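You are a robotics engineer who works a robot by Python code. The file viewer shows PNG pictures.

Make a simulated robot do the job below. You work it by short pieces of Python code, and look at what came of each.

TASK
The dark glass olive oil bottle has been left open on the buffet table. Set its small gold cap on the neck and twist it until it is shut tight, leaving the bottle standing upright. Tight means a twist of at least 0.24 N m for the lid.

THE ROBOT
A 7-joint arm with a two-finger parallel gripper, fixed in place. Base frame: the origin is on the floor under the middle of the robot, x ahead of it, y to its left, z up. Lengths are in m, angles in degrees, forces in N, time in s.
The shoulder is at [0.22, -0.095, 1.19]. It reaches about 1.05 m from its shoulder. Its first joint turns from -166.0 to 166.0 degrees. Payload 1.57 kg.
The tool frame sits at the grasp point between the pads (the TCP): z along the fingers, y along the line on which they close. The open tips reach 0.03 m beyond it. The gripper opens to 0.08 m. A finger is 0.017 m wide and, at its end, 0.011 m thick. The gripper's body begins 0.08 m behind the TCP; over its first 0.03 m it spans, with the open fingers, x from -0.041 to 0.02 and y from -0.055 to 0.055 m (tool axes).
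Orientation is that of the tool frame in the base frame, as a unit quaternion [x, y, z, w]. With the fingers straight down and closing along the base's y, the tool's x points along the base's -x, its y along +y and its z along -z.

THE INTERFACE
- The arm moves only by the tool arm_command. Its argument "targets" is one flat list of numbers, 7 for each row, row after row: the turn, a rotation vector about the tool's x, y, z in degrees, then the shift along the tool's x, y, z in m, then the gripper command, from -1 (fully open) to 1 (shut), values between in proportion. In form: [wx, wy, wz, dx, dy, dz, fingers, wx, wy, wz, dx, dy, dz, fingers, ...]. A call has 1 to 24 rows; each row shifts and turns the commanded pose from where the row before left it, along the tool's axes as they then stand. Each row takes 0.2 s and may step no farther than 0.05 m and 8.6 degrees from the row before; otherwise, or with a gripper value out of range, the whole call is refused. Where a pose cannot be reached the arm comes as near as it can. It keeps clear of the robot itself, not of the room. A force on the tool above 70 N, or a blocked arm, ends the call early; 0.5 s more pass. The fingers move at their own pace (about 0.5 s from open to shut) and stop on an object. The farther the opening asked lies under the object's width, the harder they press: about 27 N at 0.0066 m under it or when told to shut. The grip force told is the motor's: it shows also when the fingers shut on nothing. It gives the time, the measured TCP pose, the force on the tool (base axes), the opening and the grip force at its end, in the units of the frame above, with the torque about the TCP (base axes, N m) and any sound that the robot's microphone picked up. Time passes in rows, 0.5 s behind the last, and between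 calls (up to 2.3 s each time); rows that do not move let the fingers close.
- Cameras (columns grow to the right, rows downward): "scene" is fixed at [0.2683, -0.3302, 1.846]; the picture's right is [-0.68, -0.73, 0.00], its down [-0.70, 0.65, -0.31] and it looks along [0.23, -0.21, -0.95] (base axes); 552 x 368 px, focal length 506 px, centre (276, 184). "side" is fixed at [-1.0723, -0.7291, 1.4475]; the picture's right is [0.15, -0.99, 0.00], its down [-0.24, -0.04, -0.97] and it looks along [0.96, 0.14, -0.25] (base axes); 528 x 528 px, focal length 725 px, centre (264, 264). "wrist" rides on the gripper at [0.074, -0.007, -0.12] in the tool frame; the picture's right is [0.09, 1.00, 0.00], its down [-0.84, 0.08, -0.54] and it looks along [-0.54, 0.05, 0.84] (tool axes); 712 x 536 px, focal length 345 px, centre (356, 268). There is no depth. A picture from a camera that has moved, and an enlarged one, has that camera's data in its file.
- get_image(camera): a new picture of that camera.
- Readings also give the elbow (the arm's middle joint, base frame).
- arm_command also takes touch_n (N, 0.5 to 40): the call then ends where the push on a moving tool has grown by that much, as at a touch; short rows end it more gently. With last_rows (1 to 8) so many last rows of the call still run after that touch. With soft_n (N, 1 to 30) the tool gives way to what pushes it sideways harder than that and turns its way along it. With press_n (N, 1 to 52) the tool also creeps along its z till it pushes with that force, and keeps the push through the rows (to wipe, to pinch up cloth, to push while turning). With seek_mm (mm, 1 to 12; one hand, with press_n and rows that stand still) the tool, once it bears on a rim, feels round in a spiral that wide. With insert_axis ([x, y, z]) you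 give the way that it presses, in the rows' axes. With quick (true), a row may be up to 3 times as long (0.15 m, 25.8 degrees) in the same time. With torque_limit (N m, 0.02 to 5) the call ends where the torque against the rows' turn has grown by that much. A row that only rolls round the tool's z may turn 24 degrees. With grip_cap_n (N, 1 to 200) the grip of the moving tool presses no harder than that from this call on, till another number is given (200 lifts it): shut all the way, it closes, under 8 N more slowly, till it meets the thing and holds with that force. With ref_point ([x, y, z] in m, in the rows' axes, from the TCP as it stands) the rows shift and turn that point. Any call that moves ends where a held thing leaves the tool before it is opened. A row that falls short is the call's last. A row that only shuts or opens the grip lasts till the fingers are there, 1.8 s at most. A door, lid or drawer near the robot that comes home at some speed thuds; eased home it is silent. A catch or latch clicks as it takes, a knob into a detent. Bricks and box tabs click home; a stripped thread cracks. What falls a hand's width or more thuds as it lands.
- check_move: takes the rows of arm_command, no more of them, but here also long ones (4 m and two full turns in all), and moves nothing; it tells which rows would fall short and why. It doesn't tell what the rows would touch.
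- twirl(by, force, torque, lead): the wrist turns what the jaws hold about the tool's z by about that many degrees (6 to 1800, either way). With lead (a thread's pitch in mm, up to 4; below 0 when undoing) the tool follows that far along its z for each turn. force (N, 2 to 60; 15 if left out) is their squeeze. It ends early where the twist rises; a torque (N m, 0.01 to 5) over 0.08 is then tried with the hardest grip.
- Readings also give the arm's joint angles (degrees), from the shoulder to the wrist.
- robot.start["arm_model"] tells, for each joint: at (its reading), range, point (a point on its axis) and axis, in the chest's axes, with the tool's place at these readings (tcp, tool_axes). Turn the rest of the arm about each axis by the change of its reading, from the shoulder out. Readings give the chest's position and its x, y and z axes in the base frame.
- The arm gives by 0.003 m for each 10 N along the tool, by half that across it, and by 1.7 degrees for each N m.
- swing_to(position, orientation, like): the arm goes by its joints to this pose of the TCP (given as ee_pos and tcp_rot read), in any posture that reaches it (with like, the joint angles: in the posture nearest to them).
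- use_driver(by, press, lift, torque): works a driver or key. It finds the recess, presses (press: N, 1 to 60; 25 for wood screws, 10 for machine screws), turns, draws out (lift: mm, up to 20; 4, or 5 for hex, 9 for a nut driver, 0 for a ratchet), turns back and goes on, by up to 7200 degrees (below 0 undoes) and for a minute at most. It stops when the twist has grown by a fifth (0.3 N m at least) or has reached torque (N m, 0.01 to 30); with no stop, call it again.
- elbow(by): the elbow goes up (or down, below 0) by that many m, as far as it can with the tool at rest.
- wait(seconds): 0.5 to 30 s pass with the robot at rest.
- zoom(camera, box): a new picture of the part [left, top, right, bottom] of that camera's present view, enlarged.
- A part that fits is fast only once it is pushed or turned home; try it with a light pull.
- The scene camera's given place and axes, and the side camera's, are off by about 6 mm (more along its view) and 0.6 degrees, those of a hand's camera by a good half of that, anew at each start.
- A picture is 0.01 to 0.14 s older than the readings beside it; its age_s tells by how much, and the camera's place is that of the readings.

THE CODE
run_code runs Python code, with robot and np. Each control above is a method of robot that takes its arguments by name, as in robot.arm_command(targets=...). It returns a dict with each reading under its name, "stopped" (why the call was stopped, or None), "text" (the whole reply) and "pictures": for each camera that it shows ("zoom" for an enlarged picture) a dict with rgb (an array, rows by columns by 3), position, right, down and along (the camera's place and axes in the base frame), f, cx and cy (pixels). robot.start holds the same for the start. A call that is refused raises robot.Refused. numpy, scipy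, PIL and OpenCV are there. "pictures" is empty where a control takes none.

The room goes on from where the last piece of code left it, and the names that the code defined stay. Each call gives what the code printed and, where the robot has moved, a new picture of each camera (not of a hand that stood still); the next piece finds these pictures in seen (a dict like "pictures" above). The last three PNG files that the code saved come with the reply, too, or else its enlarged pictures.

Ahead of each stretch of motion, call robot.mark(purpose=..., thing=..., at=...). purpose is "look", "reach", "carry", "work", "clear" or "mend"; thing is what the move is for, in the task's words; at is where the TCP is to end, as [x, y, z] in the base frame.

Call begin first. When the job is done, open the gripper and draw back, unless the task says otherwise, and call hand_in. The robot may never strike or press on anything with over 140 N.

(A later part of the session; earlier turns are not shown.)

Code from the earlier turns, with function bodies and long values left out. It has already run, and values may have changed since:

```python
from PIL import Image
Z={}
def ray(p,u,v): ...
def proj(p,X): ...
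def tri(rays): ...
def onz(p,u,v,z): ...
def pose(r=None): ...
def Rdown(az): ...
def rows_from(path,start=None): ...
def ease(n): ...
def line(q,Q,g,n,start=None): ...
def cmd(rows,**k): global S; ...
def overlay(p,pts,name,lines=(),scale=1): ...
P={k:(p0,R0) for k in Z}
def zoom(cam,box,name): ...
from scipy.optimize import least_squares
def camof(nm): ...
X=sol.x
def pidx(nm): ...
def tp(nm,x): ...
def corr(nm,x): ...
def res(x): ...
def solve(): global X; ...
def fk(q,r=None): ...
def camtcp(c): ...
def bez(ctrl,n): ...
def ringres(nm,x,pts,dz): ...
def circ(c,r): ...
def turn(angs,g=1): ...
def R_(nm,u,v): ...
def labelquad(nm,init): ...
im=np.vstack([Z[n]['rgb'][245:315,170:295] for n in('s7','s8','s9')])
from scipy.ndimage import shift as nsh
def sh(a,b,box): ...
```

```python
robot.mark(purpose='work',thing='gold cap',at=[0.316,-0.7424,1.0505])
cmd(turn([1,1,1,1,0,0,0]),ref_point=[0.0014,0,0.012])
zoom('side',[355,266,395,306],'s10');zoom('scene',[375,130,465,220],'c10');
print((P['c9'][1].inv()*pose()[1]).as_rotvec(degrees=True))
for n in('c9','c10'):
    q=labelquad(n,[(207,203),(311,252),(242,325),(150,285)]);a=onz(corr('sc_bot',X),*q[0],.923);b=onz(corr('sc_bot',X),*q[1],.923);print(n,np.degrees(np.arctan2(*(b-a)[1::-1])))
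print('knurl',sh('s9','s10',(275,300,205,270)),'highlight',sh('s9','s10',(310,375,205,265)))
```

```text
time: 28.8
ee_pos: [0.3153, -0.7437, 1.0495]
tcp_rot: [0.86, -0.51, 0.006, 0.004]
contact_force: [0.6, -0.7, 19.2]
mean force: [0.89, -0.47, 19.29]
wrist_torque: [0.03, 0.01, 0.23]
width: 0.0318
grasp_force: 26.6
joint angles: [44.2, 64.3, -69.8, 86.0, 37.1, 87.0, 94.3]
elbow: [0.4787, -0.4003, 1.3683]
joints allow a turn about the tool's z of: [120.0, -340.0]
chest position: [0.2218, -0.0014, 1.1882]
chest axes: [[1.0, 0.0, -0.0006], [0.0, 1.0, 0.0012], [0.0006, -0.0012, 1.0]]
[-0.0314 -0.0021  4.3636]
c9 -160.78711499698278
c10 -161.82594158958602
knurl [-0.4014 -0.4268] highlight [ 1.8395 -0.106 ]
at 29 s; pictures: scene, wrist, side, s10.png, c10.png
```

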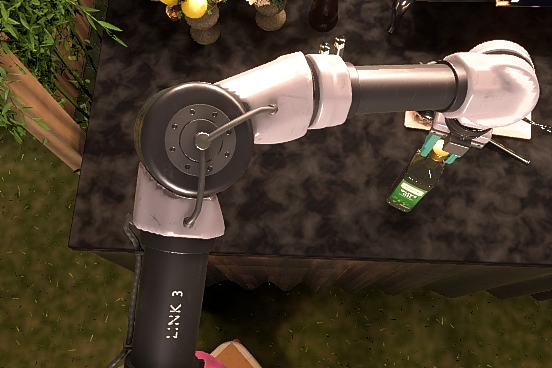

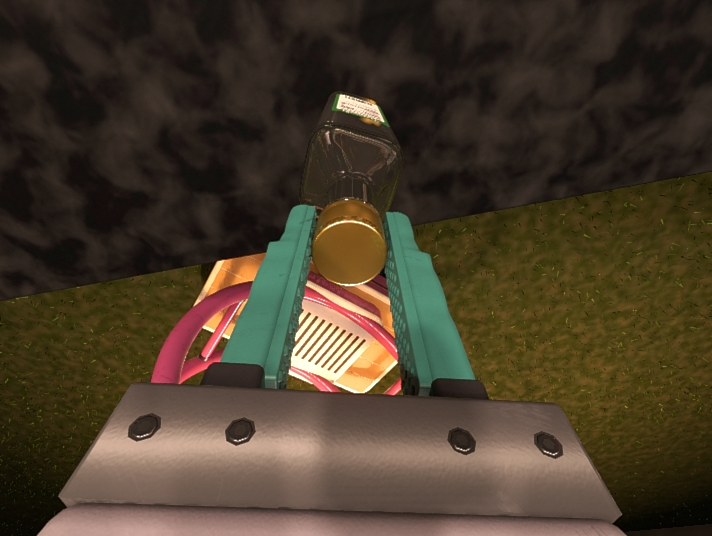

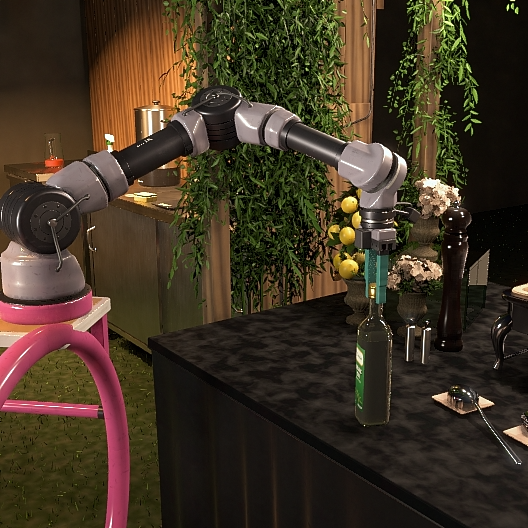

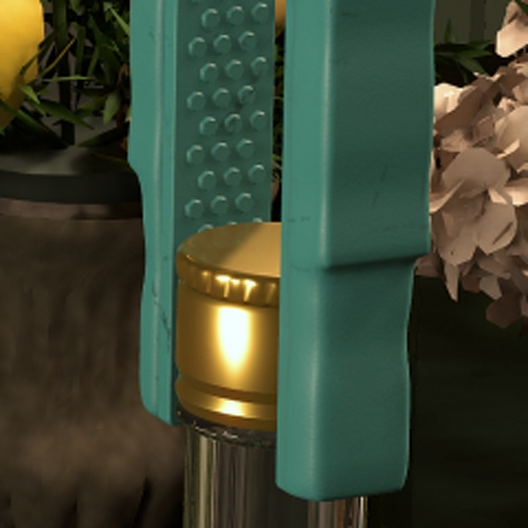

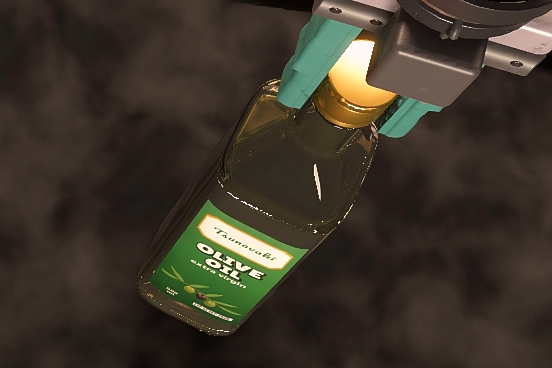

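```python
S=robot.wait(seconds=1.0);print(S['text'])
```

```text
time: 29.8
ee_pos: [0.3153, -0.7436, 1.0495]
tcp_rot: [0.86, -0.51, 0.006, 0.005]
contact_force: [1.0, -0.1, 19.9]
mean force: [0.91, -0.61, 19.36]
wrist_torque: [0.03, 0.05, 0.12]
width: 0.0318
grasp_force: 27.1
joint angles: [44.1, 64.3, -69.9, 85.9, 37.0, 87.1, 94.5]
elbow: [0.4787, -0.4003, 1.3683]
chest position: [0.2218, -0.0014, 1.1882]
chest axes: [[1.0, 0.0, -0.0006], [0.0, 1.0, 0.0012], [0.0006, -0.0012, 1.0]]
at 30 s; pictures: scene, wrist, side
```

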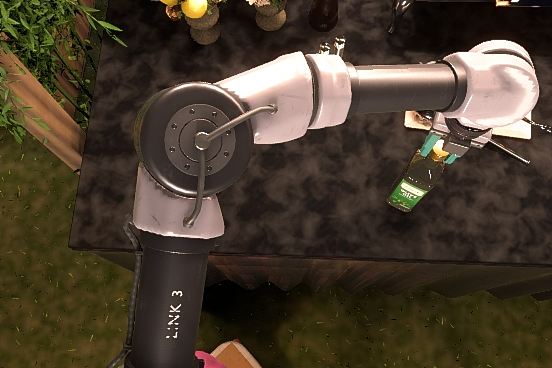

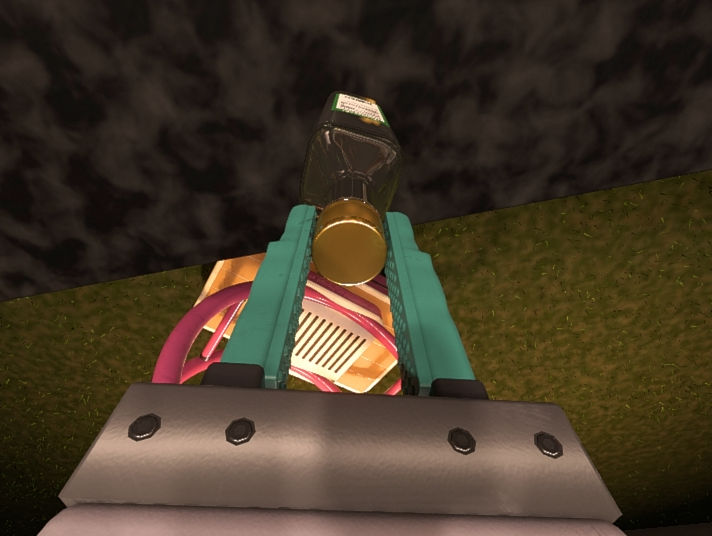

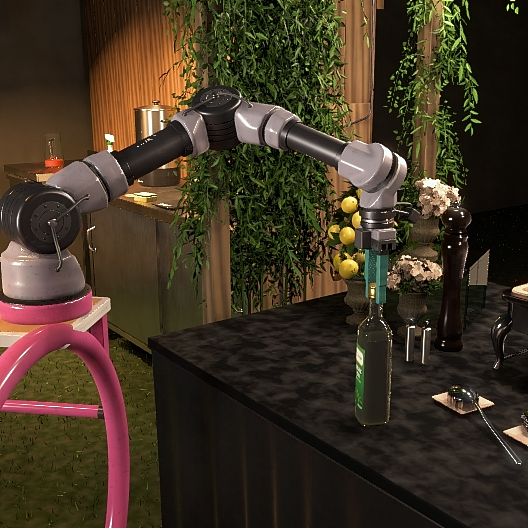

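```python
p,R=pose()
end=p+[0,0.02,0.13]
robot.mark(purpose='clear',thing='gold cap',at=[float(v) for v in end])
path=[(p+[0,0,.003],R,1),(p+[0,0,.0055],R,1),(p+[0,0,.0055],R,-1)]
path+=[(p+[0,y,z],R,-1) for y,z in((0,.013),(0,.03),(0,.055),(.003,.082),(.01,.107),(.017,.123),(.02,.13))]
cmd(rows_from(path))
zoom('side',[355,266,395,306],'s11');zoom('scene',[375,130,465,220],'c11');zoom('side',[290,275,450,435],'b11');
```

```text
time: 32.6
ee_pos: [0.3153, -0.7248, 1.1698]
tcp_rot: [0.858, -0.513, 0.004, 0.002]
contact_force: [-1.2, -0.3, 0.4]
wrist_torque: [0.01, 0.02, -0.01]
width: 0.0801
grasp_force: 0.1
joint angles: [41.8, 54.1, -73.8, 83.9, 23.4, 96.3, 95.2]
elbow: [0.4613, -0.3617, 1.4371]
joints allow a turn about the tool's z of: [130.0, -320.0]
chest position: [0.2203, -0.0027, 1.189]
chest axes: [[1.0, 0.0, -0.0008], [0.0, 1.0, 0.0018], [0.0008, -0.0018, 1.0]]
at 33 s; pictures: scene, wrist, side, s11.png, c11.png, b11.png
```

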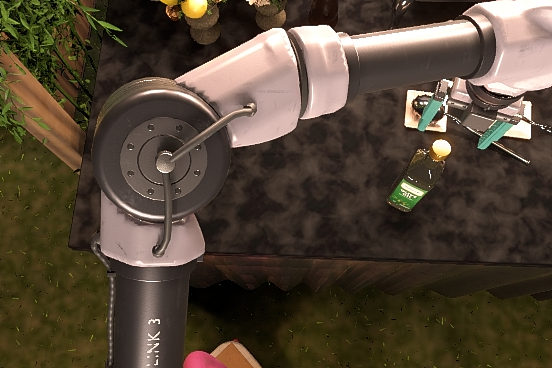

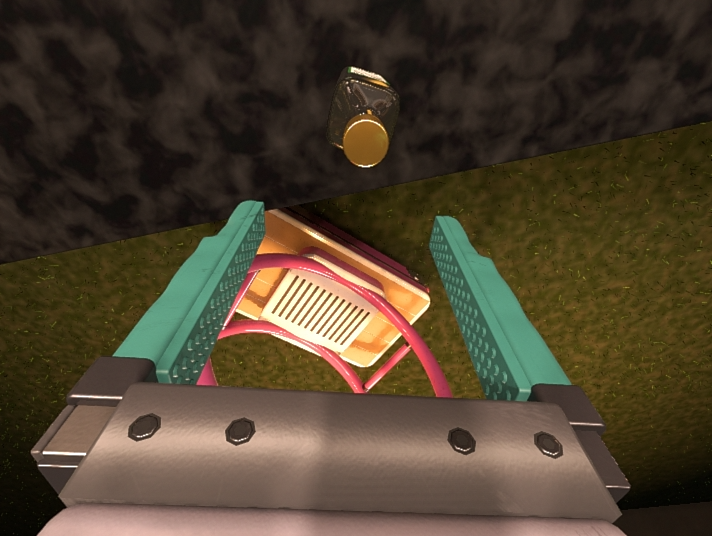

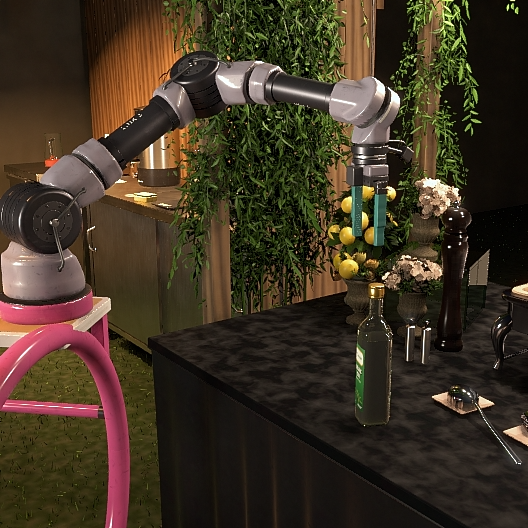

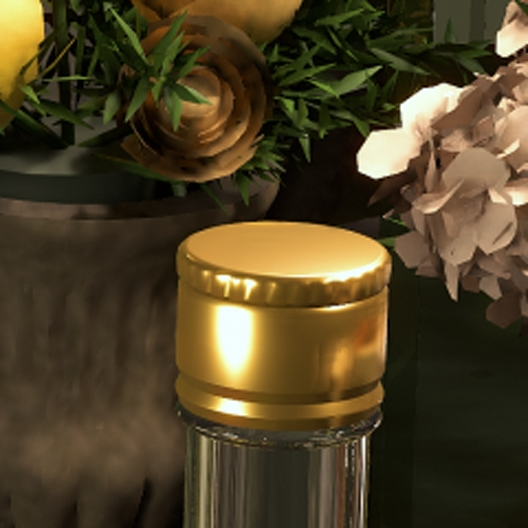

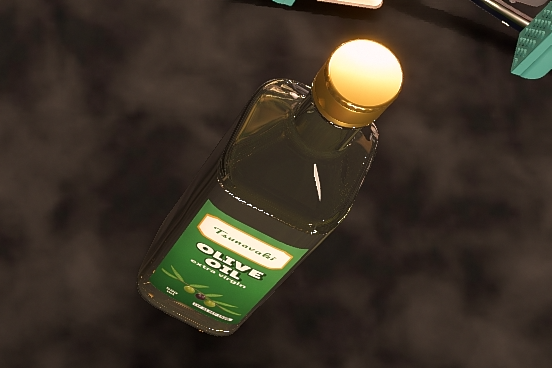

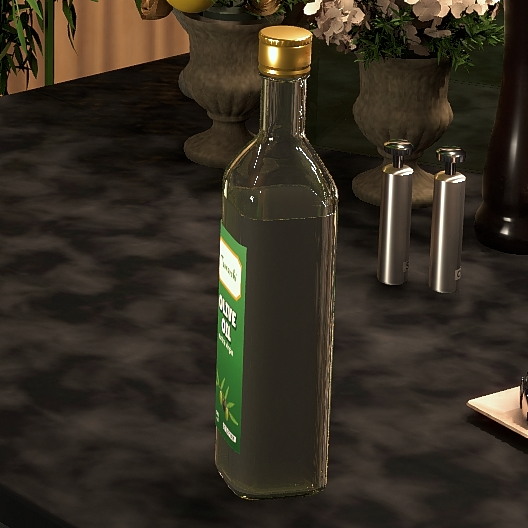

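Request:
hand_in()

```text
Handed in.
```

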